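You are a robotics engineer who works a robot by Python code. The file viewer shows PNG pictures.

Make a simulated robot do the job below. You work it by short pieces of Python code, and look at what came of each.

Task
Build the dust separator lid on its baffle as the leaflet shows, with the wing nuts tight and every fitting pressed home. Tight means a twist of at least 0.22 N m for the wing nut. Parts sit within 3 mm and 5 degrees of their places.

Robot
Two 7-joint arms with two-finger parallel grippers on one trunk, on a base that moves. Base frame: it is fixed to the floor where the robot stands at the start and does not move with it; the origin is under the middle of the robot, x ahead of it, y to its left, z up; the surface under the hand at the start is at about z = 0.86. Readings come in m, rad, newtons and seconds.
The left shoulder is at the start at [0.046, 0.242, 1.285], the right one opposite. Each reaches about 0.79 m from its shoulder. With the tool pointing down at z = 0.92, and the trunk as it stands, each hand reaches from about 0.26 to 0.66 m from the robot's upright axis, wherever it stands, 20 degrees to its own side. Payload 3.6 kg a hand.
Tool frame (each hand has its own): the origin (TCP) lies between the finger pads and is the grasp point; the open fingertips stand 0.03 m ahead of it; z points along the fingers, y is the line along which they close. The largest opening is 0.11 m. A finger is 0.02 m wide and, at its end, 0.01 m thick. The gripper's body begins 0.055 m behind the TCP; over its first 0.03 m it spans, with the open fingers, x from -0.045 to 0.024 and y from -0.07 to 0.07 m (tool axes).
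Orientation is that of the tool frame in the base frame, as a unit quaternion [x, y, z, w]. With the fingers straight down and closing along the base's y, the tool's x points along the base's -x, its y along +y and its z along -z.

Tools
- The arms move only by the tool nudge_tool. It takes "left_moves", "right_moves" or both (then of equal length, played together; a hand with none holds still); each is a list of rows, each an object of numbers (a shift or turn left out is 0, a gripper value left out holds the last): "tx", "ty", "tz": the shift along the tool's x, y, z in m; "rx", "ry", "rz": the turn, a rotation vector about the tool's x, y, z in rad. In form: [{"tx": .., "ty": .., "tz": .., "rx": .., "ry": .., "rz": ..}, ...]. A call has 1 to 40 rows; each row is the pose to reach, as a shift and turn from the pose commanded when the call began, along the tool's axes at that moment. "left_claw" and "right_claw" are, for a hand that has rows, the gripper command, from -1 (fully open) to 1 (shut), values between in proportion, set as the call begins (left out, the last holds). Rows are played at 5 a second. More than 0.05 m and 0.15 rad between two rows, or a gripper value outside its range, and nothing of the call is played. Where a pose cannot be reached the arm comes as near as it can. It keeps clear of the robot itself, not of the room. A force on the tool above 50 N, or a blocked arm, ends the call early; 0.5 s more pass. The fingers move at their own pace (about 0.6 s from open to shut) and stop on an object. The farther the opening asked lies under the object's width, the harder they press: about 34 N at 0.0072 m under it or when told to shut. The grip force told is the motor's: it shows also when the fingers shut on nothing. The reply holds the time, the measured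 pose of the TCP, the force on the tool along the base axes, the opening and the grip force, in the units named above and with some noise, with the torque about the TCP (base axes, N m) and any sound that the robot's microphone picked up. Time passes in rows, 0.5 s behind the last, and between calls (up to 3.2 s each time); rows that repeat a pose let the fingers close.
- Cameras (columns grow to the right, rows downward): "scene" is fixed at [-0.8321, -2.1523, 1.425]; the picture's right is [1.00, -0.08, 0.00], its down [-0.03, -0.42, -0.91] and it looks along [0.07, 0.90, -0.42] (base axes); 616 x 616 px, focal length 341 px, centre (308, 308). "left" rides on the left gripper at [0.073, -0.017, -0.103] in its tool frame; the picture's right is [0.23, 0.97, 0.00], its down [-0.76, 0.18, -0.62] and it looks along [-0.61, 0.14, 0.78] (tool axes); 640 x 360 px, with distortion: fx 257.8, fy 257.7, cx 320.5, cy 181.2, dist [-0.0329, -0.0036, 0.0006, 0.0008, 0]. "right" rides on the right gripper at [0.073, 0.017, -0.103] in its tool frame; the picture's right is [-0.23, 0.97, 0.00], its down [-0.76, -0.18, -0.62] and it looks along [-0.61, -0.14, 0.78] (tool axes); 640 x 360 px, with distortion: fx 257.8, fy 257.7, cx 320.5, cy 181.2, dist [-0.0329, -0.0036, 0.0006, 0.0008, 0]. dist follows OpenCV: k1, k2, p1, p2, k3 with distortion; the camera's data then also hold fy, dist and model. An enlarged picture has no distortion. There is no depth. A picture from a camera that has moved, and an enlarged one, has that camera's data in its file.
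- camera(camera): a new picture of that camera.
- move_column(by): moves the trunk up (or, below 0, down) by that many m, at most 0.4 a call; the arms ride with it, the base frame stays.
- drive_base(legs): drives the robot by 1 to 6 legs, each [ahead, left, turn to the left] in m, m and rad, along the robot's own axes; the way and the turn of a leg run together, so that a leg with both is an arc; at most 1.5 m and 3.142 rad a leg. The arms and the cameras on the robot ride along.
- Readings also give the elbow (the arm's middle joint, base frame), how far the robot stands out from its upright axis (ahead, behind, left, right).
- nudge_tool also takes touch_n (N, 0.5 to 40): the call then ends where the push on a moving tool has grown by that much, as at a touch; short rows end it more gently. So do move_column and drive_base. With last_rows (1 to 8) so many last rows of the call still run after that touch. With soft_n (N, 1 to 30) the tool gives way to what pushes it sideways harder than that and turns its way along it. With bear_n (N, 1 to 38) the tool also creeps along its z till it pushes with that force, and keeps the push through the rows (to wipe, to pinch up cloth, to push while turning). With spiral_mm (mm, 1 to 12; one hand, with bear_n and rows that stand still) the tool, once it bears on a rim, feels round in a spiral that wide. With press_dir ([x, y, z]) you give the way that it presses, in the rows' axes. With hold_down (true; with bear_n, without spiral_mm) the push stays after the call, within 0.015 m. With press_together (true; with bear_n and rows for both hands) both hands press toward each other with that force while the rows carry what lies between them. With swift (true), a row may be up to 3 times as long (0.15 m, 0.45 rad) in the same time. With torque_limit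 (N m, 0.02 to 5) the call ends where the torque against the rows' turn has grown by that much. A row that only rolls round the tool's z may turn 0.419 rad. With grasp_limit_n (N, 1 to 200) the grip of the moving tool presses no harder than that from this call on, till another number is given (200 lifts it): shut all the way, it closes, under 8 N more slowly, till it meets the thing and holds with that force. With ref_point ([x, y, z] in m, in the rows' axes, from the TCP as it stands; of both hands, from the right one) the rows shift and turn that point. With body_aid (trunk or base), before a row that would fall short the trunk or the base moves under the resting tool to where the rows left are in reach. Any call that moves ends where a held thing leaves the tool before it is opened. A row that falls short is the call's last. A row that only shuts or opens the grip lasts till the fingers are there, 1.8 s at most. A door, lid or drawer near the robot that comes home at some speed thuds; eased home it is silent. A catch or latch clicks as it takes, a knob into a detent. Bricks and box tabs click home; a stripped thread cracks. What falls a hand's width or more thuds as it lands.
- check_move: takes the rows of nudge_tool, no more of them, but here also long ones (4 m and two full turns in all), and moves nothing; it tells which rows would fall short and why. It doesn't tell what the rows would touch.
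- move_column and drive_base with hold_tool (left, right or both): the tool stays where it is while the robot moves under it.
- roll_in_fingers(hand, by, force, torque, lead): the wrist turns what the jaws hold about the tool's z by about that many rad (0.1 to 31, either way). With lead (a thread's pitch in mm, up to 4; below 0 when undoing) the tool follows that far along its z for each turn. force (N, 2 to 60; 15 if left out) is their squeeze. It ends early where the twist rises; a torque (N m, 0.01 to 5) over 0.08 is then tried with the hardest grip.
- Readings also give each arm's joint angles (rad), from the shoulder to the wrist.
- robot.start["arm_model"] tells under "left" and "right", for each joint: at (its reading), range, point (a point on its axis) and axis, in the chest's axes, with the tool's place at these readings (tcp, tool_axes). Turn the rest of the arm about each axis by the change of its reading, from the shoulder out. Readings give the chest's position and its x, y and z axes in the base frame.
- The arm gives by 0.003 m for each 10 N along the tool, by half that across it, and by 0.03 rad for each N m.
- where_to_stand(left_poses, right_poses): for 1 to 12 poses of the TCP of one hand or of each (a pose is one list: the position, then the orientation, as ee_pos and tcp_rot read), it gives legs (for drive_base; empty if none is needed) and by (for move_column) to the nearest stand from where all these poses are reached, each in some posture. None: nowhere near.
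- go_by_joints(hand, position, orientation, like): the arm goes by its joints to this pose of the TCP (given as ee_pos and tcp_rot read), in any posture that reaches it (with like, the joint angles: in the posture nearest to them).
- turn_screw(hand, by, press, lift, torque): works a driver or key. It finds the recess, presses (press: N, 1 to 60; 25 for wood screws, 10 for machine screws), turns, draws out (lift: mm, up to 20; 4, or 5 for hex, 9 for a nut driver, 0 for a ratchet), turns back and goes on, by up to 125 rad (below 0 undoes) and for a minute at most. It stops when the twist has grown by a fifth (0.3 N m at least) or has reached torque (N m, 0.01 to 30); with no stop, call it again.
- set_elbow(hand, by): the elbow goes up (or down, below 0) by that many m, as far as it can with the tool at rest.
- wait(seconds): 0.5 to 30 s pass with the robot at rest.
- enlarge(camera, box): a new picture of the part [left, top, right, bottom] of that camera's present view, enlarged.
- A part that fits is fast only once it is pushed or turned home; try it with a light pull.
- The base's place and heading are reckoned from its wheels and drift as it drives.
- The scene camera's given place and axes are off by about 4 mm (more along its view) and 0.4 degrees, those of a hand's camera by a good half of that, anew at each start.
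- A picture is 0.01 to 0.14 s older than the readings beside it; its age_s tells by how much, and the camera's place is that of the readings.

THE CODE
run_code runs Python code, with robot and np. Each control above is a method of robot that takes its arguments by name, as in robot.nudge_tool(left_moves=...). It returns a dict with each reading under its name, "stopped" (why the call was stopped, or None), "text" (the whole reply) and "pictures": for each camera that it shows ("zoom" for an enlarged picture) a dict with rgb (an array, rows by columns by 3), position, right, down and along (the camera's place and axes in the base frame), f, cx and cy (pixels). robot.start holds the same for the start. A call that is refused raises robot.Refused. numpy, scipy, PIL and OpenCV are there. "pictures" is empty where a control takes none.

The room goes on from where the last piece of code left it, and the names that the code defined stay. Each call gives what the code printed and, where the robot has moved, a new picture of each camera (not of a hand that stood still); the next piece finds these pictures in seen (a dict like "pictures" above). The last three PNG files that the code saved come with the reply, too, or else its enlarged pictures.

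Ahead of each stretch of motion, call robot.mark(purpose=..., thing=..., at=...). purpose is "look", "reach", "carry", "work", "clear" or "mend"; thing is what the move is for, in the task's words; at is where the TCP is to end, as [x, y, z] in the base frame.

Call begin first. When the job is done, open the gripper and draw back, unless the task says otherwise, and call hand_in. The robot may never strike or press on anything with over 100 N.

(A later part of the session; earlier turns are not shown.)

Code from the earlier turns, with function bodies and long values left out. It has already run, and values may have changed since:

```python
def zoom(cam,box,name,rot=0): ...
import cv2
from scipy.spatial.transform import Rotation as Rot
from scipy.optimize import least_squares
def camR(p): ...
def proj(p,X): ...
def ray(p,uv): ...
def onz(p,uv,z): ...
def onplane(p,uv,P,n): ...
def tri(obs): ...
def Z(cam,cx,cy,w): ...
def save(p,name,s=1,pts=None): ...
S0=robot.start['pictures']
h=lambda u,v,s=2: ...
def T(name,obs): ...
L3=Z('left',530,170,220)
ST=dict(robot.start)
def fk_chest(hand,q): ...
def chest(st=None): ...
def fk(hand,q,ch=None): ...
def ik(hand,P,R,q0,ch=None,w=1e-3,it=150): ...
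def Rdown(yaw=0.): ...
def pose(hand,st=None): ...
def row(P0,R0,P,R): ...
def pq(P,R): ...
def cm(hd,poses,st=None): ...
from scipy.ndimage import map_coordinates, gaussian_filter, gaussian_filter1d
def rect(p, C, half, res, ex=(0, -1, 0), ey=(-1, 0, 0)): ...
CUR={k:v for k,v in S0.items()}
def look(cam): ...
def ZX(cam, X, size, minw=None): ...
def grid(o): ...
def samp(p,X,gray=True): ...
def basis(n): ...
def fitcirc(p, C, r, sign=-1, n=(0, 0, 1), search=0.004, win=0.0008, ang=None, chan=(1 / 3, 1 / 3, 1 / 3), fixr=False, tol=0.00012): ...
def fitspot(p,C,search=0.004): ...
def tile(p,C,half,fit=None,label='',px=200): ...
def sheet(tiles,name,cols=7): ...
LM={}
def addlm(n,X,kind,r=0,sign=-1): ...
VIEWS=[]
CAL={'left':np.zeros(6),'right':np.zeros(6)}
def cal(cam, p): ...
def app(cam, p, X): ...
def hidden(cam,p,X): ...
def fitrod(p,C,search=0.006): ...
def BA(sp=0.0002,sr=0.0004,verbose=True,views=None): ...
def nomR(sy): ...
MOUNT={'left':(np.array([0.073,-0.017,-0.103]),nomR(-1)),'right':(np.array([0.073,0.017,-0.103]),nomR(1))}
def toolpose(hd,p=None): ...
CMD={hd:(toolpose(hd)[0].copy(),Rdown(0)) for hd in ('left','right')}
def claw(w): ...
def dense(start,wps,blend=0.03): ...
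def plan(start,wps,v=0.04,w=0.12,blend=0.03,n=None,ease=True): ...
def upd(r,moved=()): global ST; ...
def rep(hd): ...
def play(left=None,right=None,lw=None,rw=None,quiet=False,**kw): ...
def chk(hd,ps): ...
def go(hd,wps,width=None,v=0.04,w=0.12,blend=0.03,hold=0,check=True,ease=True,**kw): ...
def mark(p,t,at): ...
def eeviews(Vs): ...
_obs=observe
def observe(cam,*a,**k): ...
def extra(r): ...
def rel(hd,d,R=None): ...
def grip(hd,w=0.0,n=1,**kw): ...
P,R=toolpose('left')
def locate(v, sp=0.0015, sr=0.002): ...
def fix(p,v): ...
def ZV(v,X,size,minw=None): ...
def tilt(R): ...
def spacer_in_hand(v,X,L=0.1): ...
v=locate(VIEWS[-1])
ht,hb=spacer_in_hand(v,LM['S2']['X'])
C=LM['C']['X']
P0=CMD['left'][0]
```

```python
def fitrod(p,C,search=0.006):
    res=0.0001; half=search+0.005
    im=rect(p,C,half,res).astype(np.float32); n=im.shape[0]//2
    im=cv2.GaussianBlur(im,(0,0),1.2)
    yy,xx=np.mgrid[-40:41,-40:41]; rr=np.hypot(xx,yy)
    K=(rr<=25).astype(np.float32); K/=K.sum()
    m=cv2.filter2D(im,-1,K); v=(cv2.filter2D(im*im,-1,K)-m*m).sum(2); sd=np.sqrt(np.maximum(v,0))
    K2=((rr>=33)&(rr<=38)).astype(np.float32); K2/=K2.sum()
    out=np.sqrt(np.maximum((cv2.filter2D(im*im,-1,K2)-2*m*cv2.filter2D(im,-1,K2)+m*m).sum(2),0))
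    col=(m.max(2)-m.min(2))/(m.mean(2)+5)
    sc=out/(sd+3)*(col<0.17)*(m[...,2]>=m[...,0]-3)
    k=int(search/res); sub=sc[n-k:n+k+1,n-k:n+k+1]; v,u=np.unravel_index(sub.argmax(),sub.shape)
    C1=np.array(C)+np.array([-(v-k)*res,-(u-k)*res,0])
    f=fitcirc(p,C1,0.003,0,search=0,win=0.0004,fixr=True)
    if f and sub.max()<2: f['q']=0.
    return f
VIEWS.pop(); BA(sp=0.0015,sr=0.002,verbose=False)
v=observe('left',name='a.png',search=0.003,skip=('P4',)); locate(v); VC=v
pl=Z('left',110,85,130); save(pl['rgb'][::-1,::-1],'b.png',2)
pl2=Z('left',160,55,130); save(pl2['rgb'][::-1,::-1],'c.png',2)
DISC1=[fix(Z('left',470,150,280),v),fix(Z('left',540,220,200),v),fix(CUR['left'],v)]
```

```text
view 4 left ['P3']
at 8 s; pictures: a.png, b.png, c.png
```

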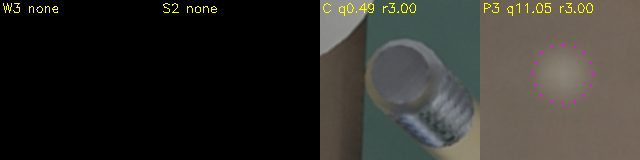

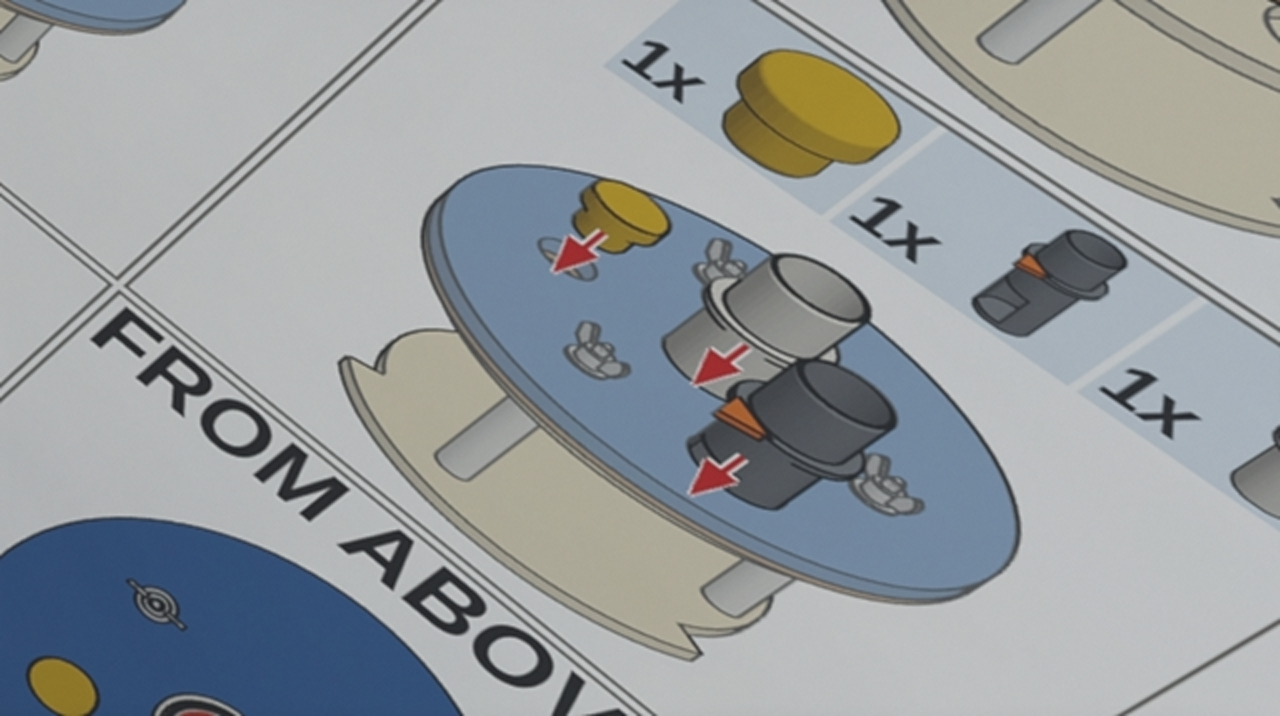

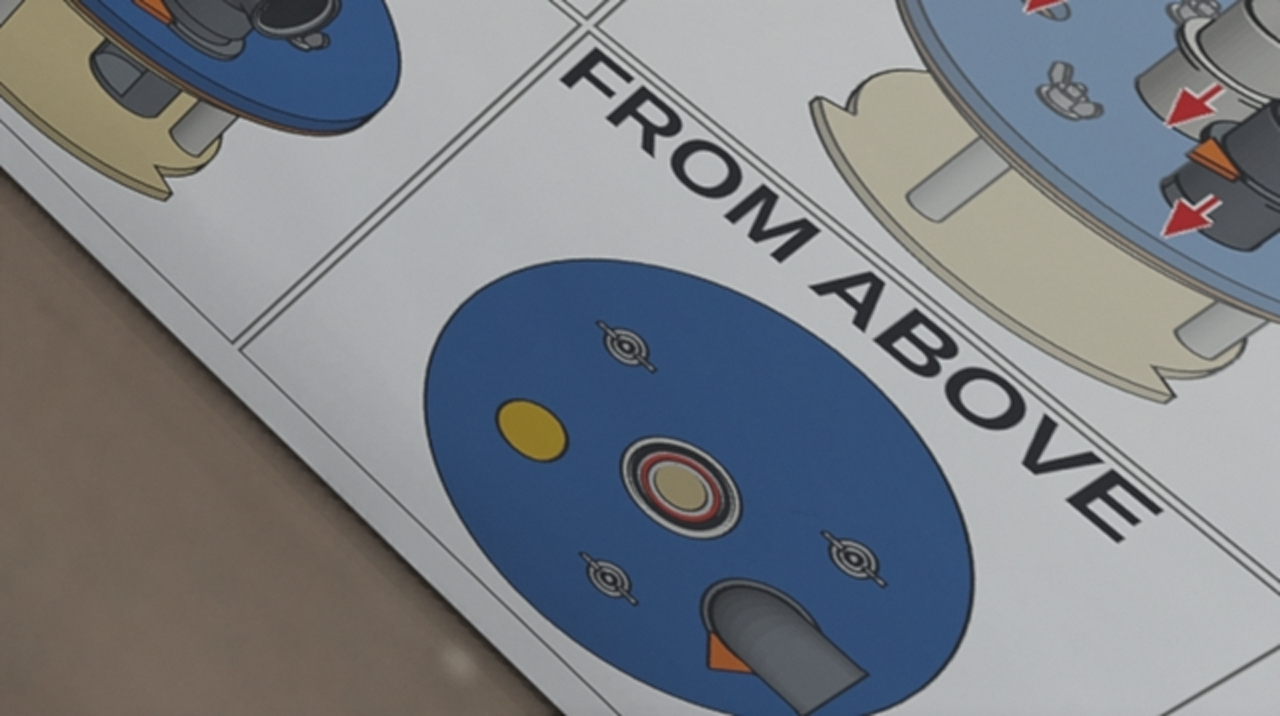

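```python
LEAF=[fix(Z('left',152,42,110),v),fix(Z('left',150,100,300),v),fix(pl,v)]
save(LEAF[0]['rgb'][::-1,::-1],'c.png',2)
def addobs(v,n,p,C):
    # p: raw picture, C: 3D point as raw picture sees it
    c=camR(p)@(np.array(C)-p['position']); v['ob'][n]=c[:2]/c[2]
p=v['pics']['C']; Xa=app('left',p,LM['C']['X']); f=fitrod(p,Xa,0.002); print(f)
addobs(v,'C',p,f['C']); t1=tile(p,Xa,0.008,f,'C',300)
BA(sp=0.0015,sr=0.002,verbose=False); locate(v)
print(v['tP'],tilt(v['tR']),v['d']*1000,LM['C']['X'])
bot=v['tP']+v['tR']@hb
p2=ZV(v,bot,0.035); a0=np.arctan2(*(v['cp']-bot)[[1,0]])
f2=fitcirc(p2,bot,0.0105,-1,search=0.002,ang=a0+np.linspace(-1.35,1.35,50),fixr=True)
sheet([t1,tile(p2,bot,0.016,f2,'bot',300)],'a.png')
print('bottom',bot,f2['C'],f2['q'],v['tR'].T@(f2['C']-v['tP']),'to rod',(LM['C']['X']-f2['C'])*1000)
```

```text
{'C': array([0.5171, 0.226 , 1.0311]), 'r': 0.003, 'q': np.float64(0.4888888888888889), 'e1': array([1., 0., 0.]), 'e2': array([0., 1., 0.])}
[0.5153 0.2284 1.1838] [-1.4 -2.3] [ 0.0312 -0.2011 -0.4136 -0.5403  0.4979  0.4797] [0.5164 0.2278 1.0309]
bottom [0.5174 0.229  1.0794] [0.5171 0.2291 1.0794] 1.0 [-0.0018 -0.0002  0.1044] to rod [ -0.7552  -1.2464 -48.5227]
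at 8 s; pictures: c.png, a.png
```

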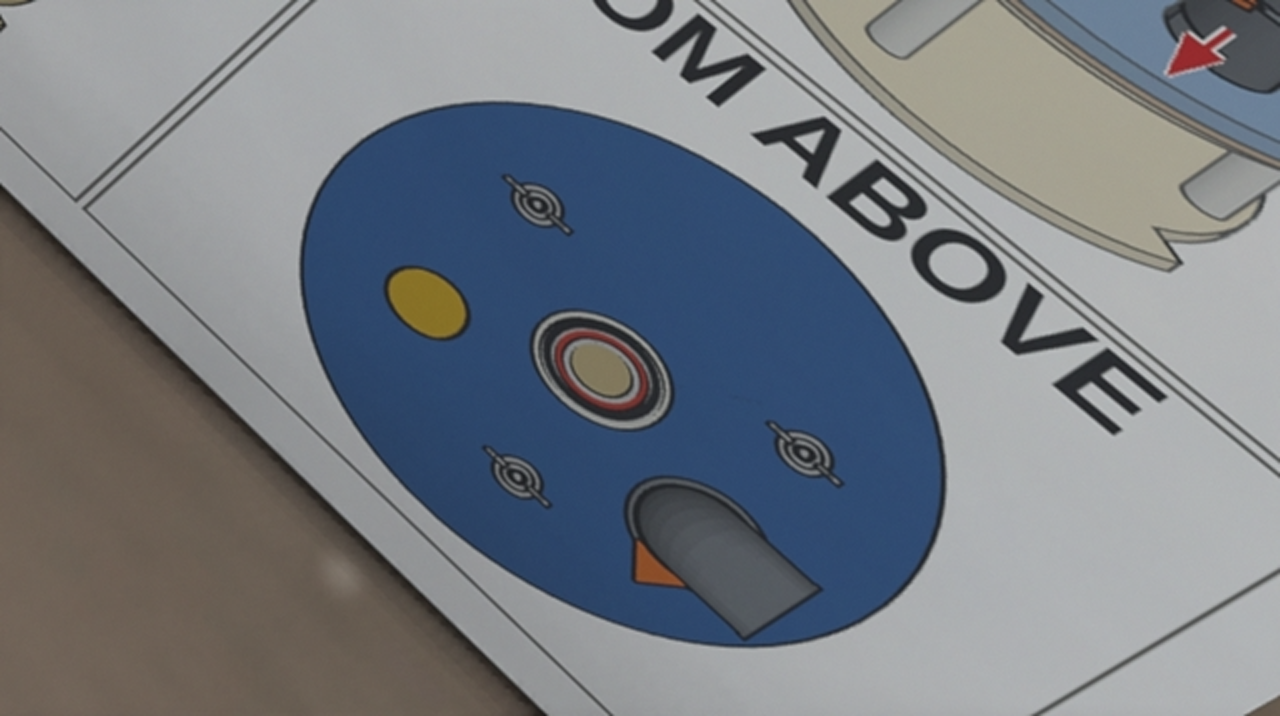

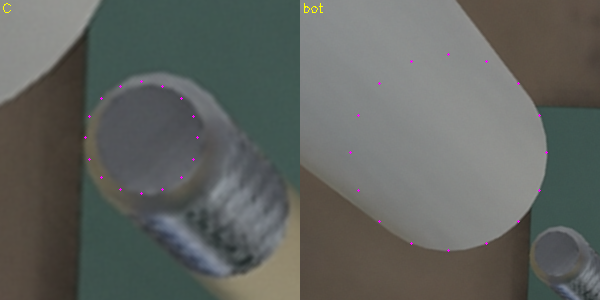

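```python
def fitrod(p,C,search=0.006):
    res=0.0001; half=search+0.005
    im=rect(p,C,half,res).astype(np.float32); n=im.shape[0]//2
    im=cv2.GaussianBlur(im,(0,0),1.2)
    yy,xx=np.mgrid[-40:41,-40:41]; rr=np.hypot(xx,yy)
    K=(rr<=25).astype(np.float32); K/=K.sum()
    m=cv2.filter2D(im,-1,K); v=(cv2.filter2D(im*im,-1,K)-m*m).sum(2); sd=np.sqrt(np.maximum(v,0))
    K2=((rr>=32)&(rr<=37)).astype(np.float32); K2/=K2.sum()
    out=np.sqrt(np.maximum((cv2.filter2D(im*im,-1,K2)-2*m*cv2.filter2D(im,-1,K2)+m*m).sum(2),0))
    col=(m.max(2)-m.min(2))/(m.mean(2)+5)
    sc=out/(sd+3)*(col<0.17)*(m[...,2]>=m[...,0]-3)
    k=int(search/res); sub=sc[n-k:n+k+1,n-k:n+k+1]; v,u=np.unravel_index(sub.argmax(),sub.shape)
    v+=n-k; u+=n-k; th=np.linspace(0,2*np.pi,72,endpoint=False); s=np.arange(14,45,0.5)
    for it in range(2):
        pr=np.stack([map_coordinates(im[...,c],[v+np.outer(np.sin(th),s),u+np.outer(np.cos(th),s)],order=1) for c in range(3)],-1)
        d=np.linalg.norm(pr-pr[:,:8].mean(1,keepdims=True),axis=-1); pts=[]
        for i in range(len(th)):
            j=np.where(d[i]>9)[0]
            if not len(j) or j[0]>50: continue
            g=np.gradient(d[i]); jj=j[0]-2+np.argmax(g[max(j[0]-2,0):j[0]+5]); pts.append((u+s[jj]*np.cos(th[i]),v+s[jj]*np.sin(th[i])))
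        if len(pts)<15: return None
        pts=np.array(pts); f=lambda x:np.hypot(*(pts-x).T)-29
        o=least_squares(f,[u,v],loss='cauchy',f_scale=1.2); u,v=o.x
    q=(np.abs(f(o.x))<2.2).sum()/len(th)
    return dict(C=np.array(C)+np.array([-(v-n)*res,-(u-n)*res,0]),r=0.0029,q=q*(sub.max()>2),e1=np.array([1.,0,0]),e2=np.array([0,1.,0]))
tiles=[]
for vv in VIEWS:
    for n in 'ABC':
        if n in vv['ob']:
            p=vv['pics'][n]; d=np.linalg.solve(camR(p),np.r_[vv['ob'][n],1]); Xa=p['position']+d*(1.031-p['position'][2])/d[2]
            f=fitrod(p,Xa,0.002); tiles.append(tile(p,Xa,0.006,f,n+' %.2f'%f['q'])); addobs(vv,n,p,f['C'])
sheet(tiles,'a.png')
upd(robot.wait(seconds=1.0)); rep('left')
v=observe('left',name='b.png',search=0.003,skip=('P4',)); BA(sp=0.0015,sr=0.002,verbose=False); locate(v)
print(v['tP'],tilt(v['tR']),v['d']*1000,'to rod',(LM['C']['X']-(v['tP']+v['tR']@np.array([-0.0018,-0.0002,0.1044])))*1000)
```

```text
left pos [0.5155 0.2281 1.1824] err mm [-0.7  0.9 -2.6] mrad [-0.7 -1.8 -1.8] | ee-cam [ 0.8 -0.2 -0.1] | F [-0.6, 0.3, -0.9] M [0.01, -0.02, 0.0] w 0.0195 g 33.4 q [ 1.88  0.69 -1.66  1.51 -2.06  2.01 -2.39]
view 5 left ['C', 'P3']
[0.5153 0.2284 1.1823] [-0.9 -1.7] [ 0.3842  0.0277  0.1328  0.2094  0.0002 -0.0953] to rod [ -0.4718  -1.6348 -46.7431]
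at 9 s; pictures: scene, a.png, b.png
```

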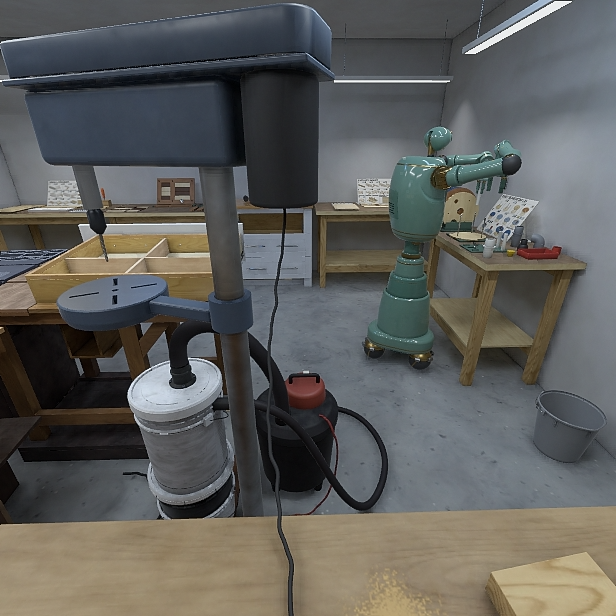

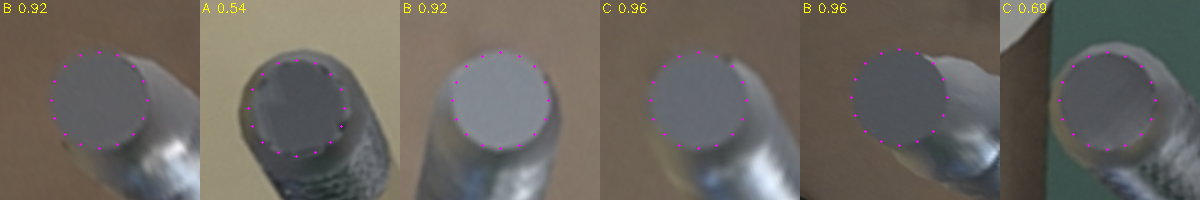

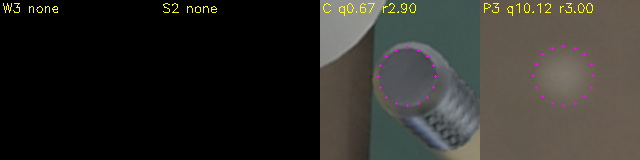

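```python
def resync(hd):
    # after a stop the commanded pose is about the measured one
    P,R=toolpose(hd,look(hd)); CMD[hd]=((P+pose(hd)[0])/2,CMD[hd][1])
hbL=np.array([-0.0018,-0.0002,0.1044])
go('left',[rel('left',(-0.0004,-0.0013,-0.043))],v=0.02)
v=observe('left',name='b.png',search=0.003,skip=('P4','C')); locate(v)
e=LM['C']['X']-(v['tP']+v['tR']@hbL); print(e*1000)
if np.hypot(*e[:2])<0.0012:
    r=go('left',[rel('left',(0,0,-0.02))],v=0.004,touch_n=5,ease=False)
    print(r['text'])
```

```text
left pos [0.5154 0.2261 1.1415] err mm [-0.4  0.2 -0.5] mrad [-2.1 -1.4  0.7] | ee-cam [ 0.3 -0.9  0.6] | F [0.1, 0.3, -0.3] M [0.01, 0.03, -0.02] w 0.0195 g 33.8 q [ 1.81  0.7  -1.65  1.54 -2.08  1.94 -2.34]
view 6 left ['P3']
[-1.1808  0.634  -6.0986]
at 10 s; pictures: scene, left, b.png
```

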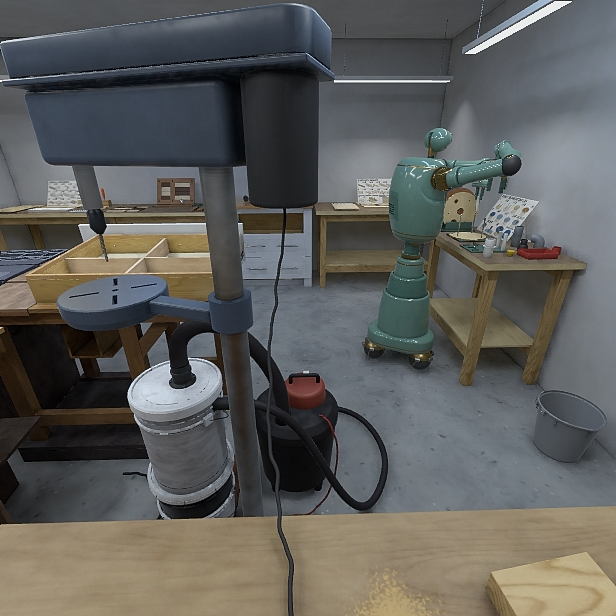

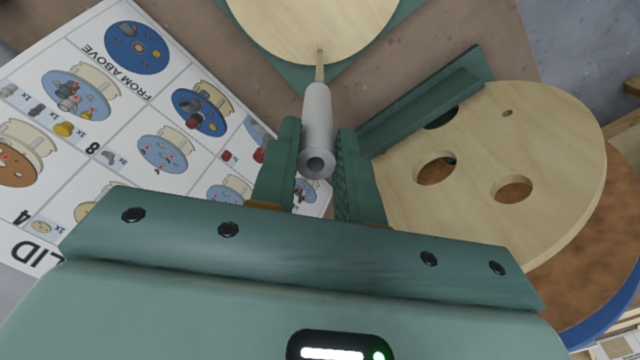

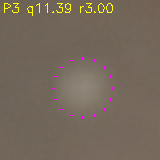

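```python
DISC2=[fix(Z('left',470,160,300),v),fix(CUR['left'],v)]
def down(hd,dist,touch=5,dxy=(0,0),first=(),step=0.005,**kw):
    P,R=CMD[hd]; zs=list(first); z=zs[-1] if zs else 0
    n=max(1,int(np.ceil((dist-z)/step-1e-9))); zs+=list(np.linspace(z,dist,n+1)[1:])
    ps=[(P+[dxy[0],dxy[1],-z],R) for z in zs]
    r=play(**{hd:ps},touch_n=touch,quiet=True,**kw)
    if r['stopped']:
        Pm=(toolpose(hd,look(hd))[0]+pose(hd)[0])/2
        CMD[hd]=(np.r_[CMD[hd][0][:2],Pm[2]],R)
    rep(hd); return r
r=down('left',0.162,touch=6,dxy=(-0.0007,0.0004),first=(0.001,0.003,0.005,0.007,0.009,0.012),step=0.005)
```

```text
>> stopped in row 11 (left hand): the force on the tool changed by as much as was asked; the commanded pose now lies on the row's line, as far along as the tool got ["stopped in row 11 (left hand): the force on the tool changed by as much as was asked; the commanded pose now lies on the row's line, as far along as the tool got"]
left pos [0.5148 0.2269 1.1141] err mm [-0.3  0.6 -0.5] mrad [-3.1 -2.2 -1.4] | ee-cam [-1.3 -1.7  1.1] | F [-0.1, -0.1, -0.1] M [0.04, 0.0, 0.02] w 0.0195 g 34.1 q [ 1.75  0.71 -1.66  1.56 -2.1   1.89 -2.3 ]
at 13 s; pictures: scene, left, 199_zoom.png
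```

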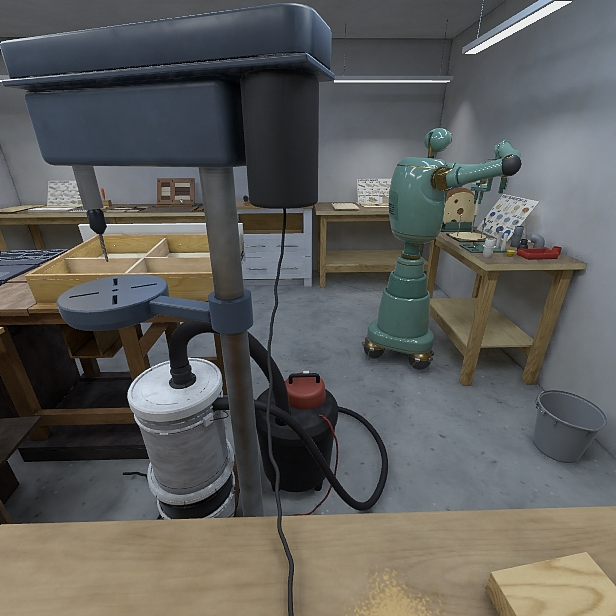

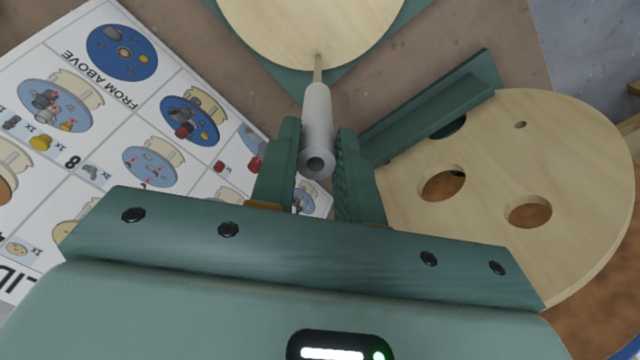

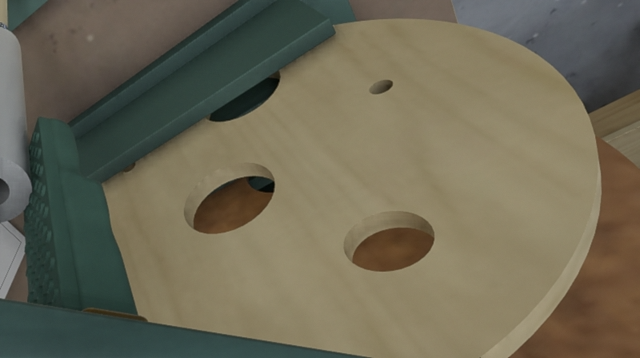

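```python
v=observe('left',name=None,search=0.003,skip=('P4','C')); locate(v)
top=v['tP']+v['tR']@ht; bot=v['tP']+v['tR']@hbL
p=ZV(v,top,0.035); f1=fitcirc(p,top,0.0105,0,search=0.003)
p2=ZV(v,bot-[0,0,0.03],0.06); a0=np.arctan2(*(v['cp']-bot)[[1,0]])
f2=fitcirc(p2,bot,0.0105,-1,search=0.002,ang=a0+np.linspace(-1.35,1.35,50),fixr=True)
print((f1['C']-top)*1000,f1['r'],(f2['C']-bot)*1000,(LM['C']['X']-f2['C'])*1000)
C=LM['C']['X']
save(p2,'a.png',2,proj(p2,[np.r_[f2['C'][:2],z] for z in np.arange(0.885,1.01,0.01)]))
save(Z('scene',474,210,60),'b.png',1.3)
```

```text
view 7 left ['P3']
[-0.0175  0.4681  0.    ] 0.010477210681539333 [0.2843 0.0669 0.    ] [ 0.0598 -1.1621 20.9542]
at 13 s; pictures: a.png, b.png
```

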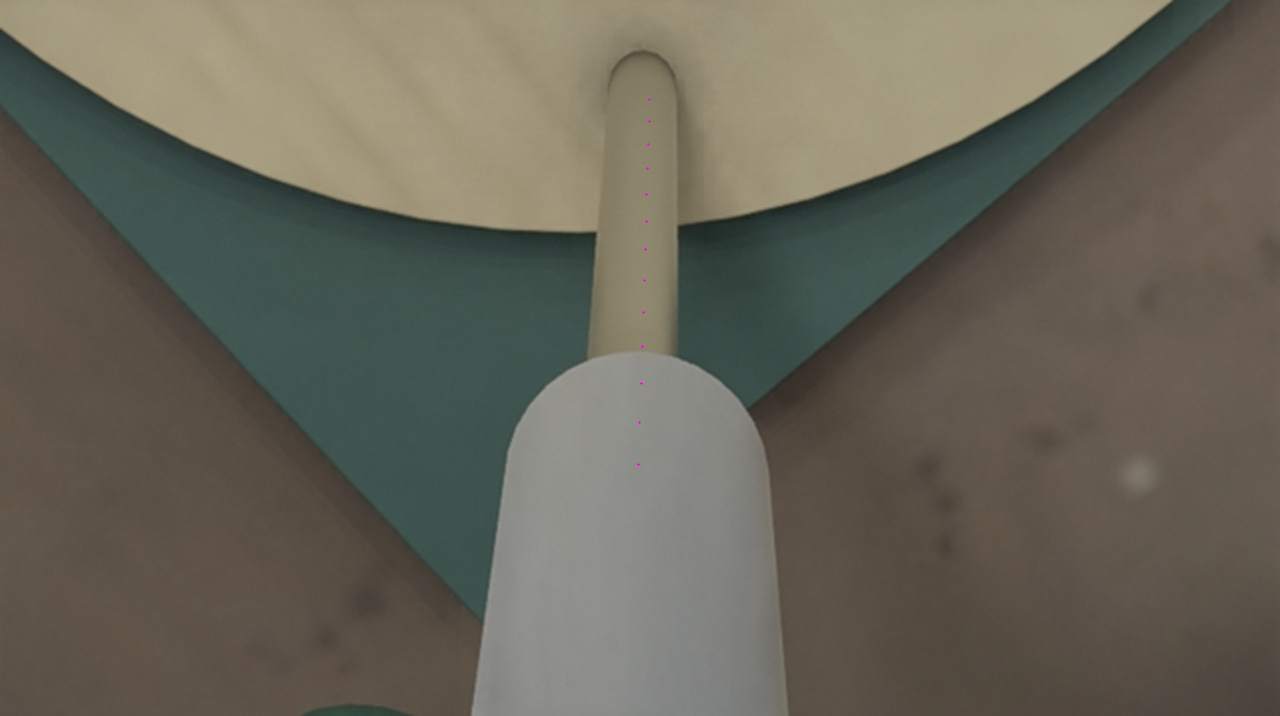

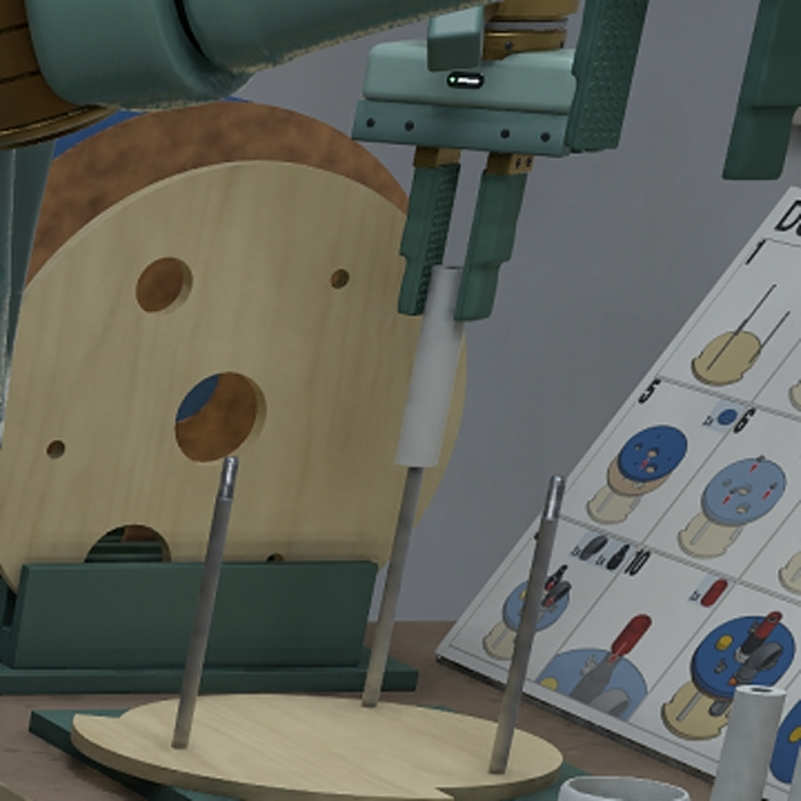

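```python
r=down('left',0.135,touch=8,dxy=(0.0002,-0.0008),first=(0.0,0.001,0.003,0.006),step=0.005)
```

```text
>> stopped in row 30 (left hand): the force on the tool changed by as much as was asked; the commanded pose now lies on the row's line, as far along as the tool got ["stopped in row 30 (left hand): the force on the tool changed by as much as was asked; the commanded pose now lies on the row's line, as far along as the tool got"]
left pos [0.5151 0.2251 0.9866] err mm [-0.2 -0.3 -0.1] mrad [-2.3 -3.1 -0.1] | ee-cam [ 0.  -1.   0.2] | F [1.0, 1.1, 2.6] M [-0.03, 0.0, 0.03] w 0.0195 g 34.6 q [ 1.5   0.68 -1.68  1.5  -2.16  1.62 -2.19]
at 20 s; pictures: scene, left
```

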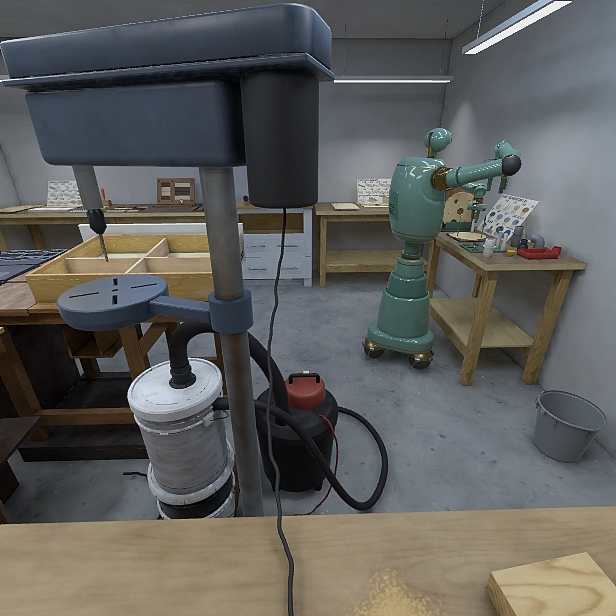

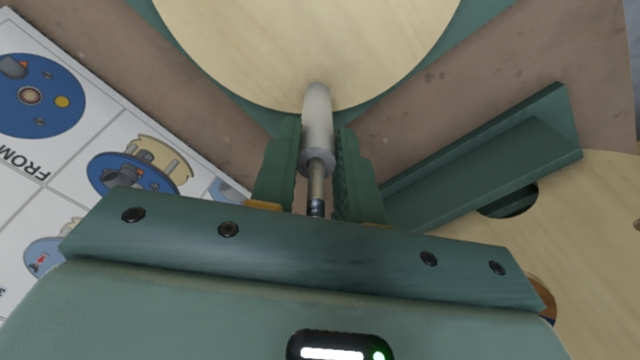

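```python
v=observe('left',name=None,search=0.003,skip=('P4','C')); locate(v)
DISC3=[fix(Z('left',530,170,220),v),fix(CUR['left'],v)]
for vv in VIEWS: locate(vv)
L3f=fix(L3,VIEWS[1]); L0f=fix(S0['left'],VIEWS[1]); R0f=fix(S0['right'],VIEWS[0])
D1=DISC1[2]; D2=DISC2[1]
hA=T('hA',[(L3f,h(443,23)),(D1,(486.5,97.5)),(D2,(507,113.5))])
hc=T('hc',[(L3f,h(260,339)),(D1,(422,148)),(D2,(434,168))])
hp=T('hp',[(L3f,h(525,364)),(D1,(486,160)),(D2,(512,189))])
save(DISC1[0],'a.png',2); save(DISC1[1],'b.png',2)
save(rect(DISC1[0],hc,0.16,0.0004,ex=(1,0,0),ey=(0,0,-1)),'c.png')
```

```text
view 8 left ['P3']
hA [0.3944 0.386  0.9942] [0.1136 0.3759 0.3838]
hc [0.4844 0.384  1.0103] [0.2679 0.5731 0.3259]
hp [0.4391 0.3838 1.0832] [0.0033 0.079  0.077 ]
at 20 s; pictures: a.png, b.png, c.png
```

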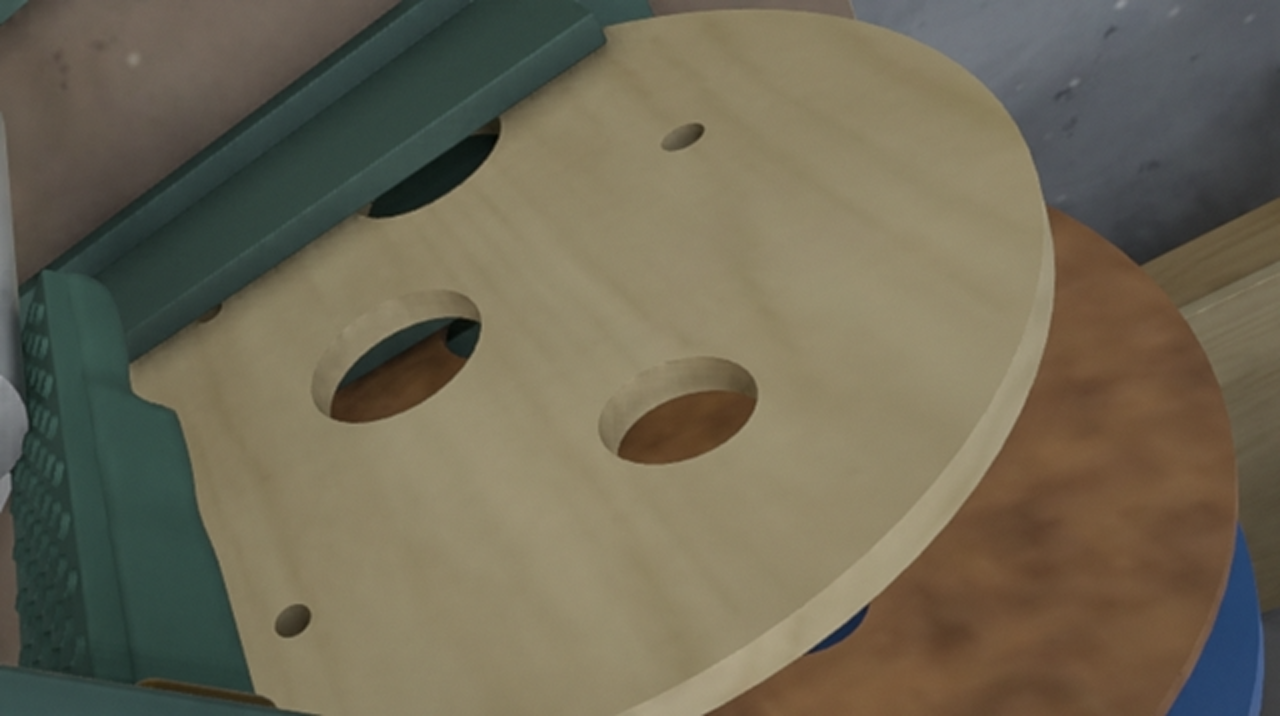

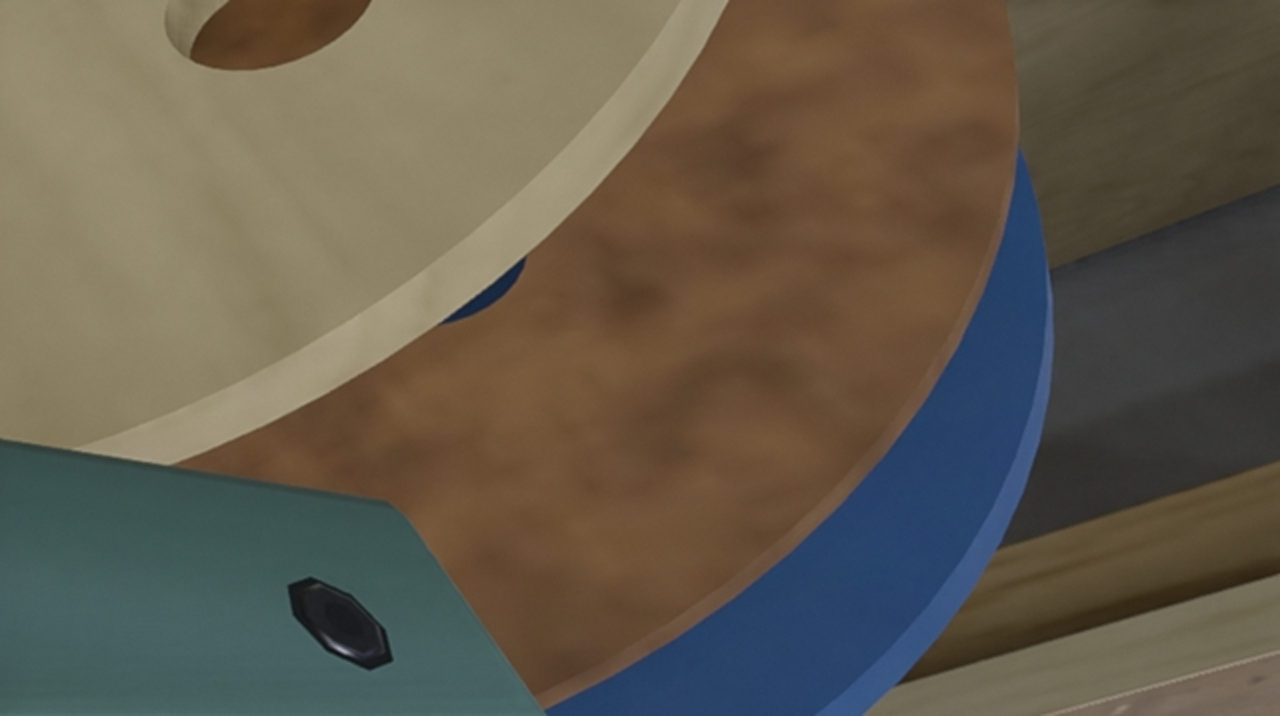

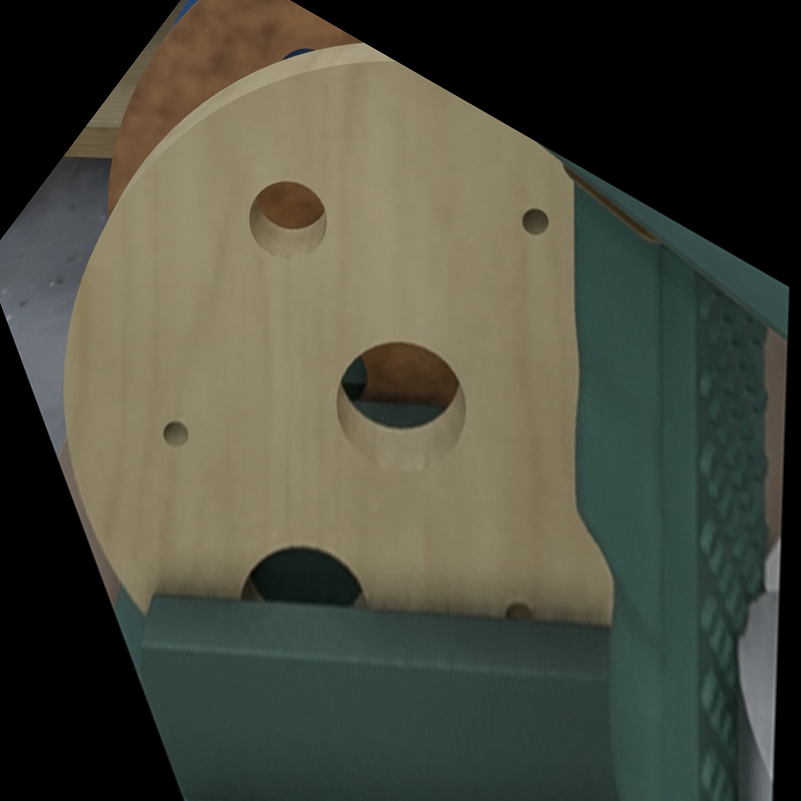

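```python
def edgefit(circles,x0,model,pics,win=(4,2,1.5),free=None,prior=None,fs=0.7):
    # circles: list of (fun(x)->(C,e1,e2,r), angles, picture indices); edge search in pixels, any sign
    x=np.array(x0,float); free=np.arange(len(x)) if free is None else np.array(free)
    G=[gaussian_filter(p['rgb'].astype(float),(0.7,0.7,0)) for p in pics]
    def pts(x,c):
        C,e1,e2,r=c[0](x); a=np.array(c[1]); return C+r*(np.cos(a)[:,None]*e1+np.sin(a)[:,None]*e2), -np.sin(a)[:,None]*e1+np.cos(a)[:,None]*e2
    for w in win:
        M=[]
        for c in circles:
            X,Tn=pts(x,c)
            for k in c[2]:
                p=pics[k]; uv=proj(p,X); t=proj(p,X+Tn*1e-4)-uv; n=np.stack([-t[:,1],t[:,0]],1); n/=np.linalg.norm(n,axis=1,keepdims=True)
                s=np.arange(-w-1,w+1.01,0.25); q=uv[:,None]+n[:,None]*s[None,:,None]-0.5
                pr=np.stack([map_coordinates(G[k][...,ch],[q[...,1],q[...,0]],order=1,mode='constant',cval=np.nan) for ch in range(3)],-1)
                d=np.linalg.norm(gaussian_filter1d(pr,2,axis=1,order=1),axis=-1); ok=np.isfinite(d).all(1); d=np.nan_to_num(d); d[:,:4]=0; d[:,-4:]=0
                j=d.argmax(1); ok&=(j>4)&(j<len(s)-5)&(d.max(1)>0.5)
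                if len(c)>3: ok&=c[3](p,uv,X)
                M.append((c,k,ok,uv+n*s[j][:,None],n))
        def f(y):
            xx=x.copy(); xx[free]=y; r=[(((proj(pics[k],pts(xx,c)[0])-m)*n).sum(1))[ok] for c,k,ok,m,n in M]
            if prior is not None: r.append(((xx-x0)/prior)[free]*fs)
            return np.concatenate(r)
        o=least_squares(f,x[free],loss='cauchy',f_scale=fs,x_scale=1e-3); x[free]=o.x
    r=f(o.x); print('n',len(r),'inl',(np.abs(r)<1).mean().round(2),'med',np.median(np.abs(r)).round(2))
    ov=[np.vstack([proj(p,pts(x,c)[0]) for c in circles if k in c[2]] or [np.zeros((0,2))]) for k,p in enumerate(pics)]
    return x,ov
def dframe(yaw,lean,spin=0.):
    # disc axes in the rack: e1 (about +x), e2 (about +z), n = top face normal (about -y)
    return Rot.from_euler('z',yaw).as_matrix()@Rot.from_euler('x',np.pi/2+lean).as_matrix()@Rot.from_euler('z',spin).as_matrix()
rad=np.radians
def circ(cx,cy,r,dz=0):
    def f(x):
        F=dframe(x[3],x[4]); g=lambda a:x[a] if isinstance(a,int) and a>4 else a
        return x[:3]+F@np.array([g(cx),g(cy),-g(dz)]),F[:,0],F[:,1],g(r)
    return f
full=np.linspace(0,2*np.pi,40,endpoint=False)
pics=[DISC1[0],DISC2[0],L3f,DISC3[0],L0f]
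x0=np.array([0.4848,0.3835,1.0075,-0.033,0., 0.135,0.0255, -0.0895,-0.0112,0.005, -0.0455,0.0742,0.0155, 0.0545,0.0725, 0.012])
cs=[(circ(0.,0.,6),full,[0,1,2]),(circ(7,8,9),full[::2],[0,1,2]),(circ(10,11,12),full,[0,1,2]),(circ(13,14,9),full[::2],[0]),(circ(0.,0.,5),rad(np.linspace(170,215,20)),[0,1,3,4]),(circ(0.,0.,5,15),rad(np.linspace(95,140,20)),[0,2,4]),(circ(0.,0.,5),rad(np.linspace(95,140,20)),[0,2])]
xp,ov=edgefit(cs,x0,None,pics,win=(6,4,2,1.5)); print(xp)
save(pics[0],'a.png',2,ov[0]); save(pics[2],'b.png',2,ov[2]); save(pics[4],'c.png',2,ov[4])
```

```text
n 459 inl 0.95 med 0.22
[ 0.4846  0.3817  1.0108 -0.0413  0.0007  0.1367  0.0255 -0.0903 -0.016   0.005  -0.045   0.0719  0.0156  0.0522  0.0754  0.0121]
at 20 s; pictures: a.png, b.png, c.png
```

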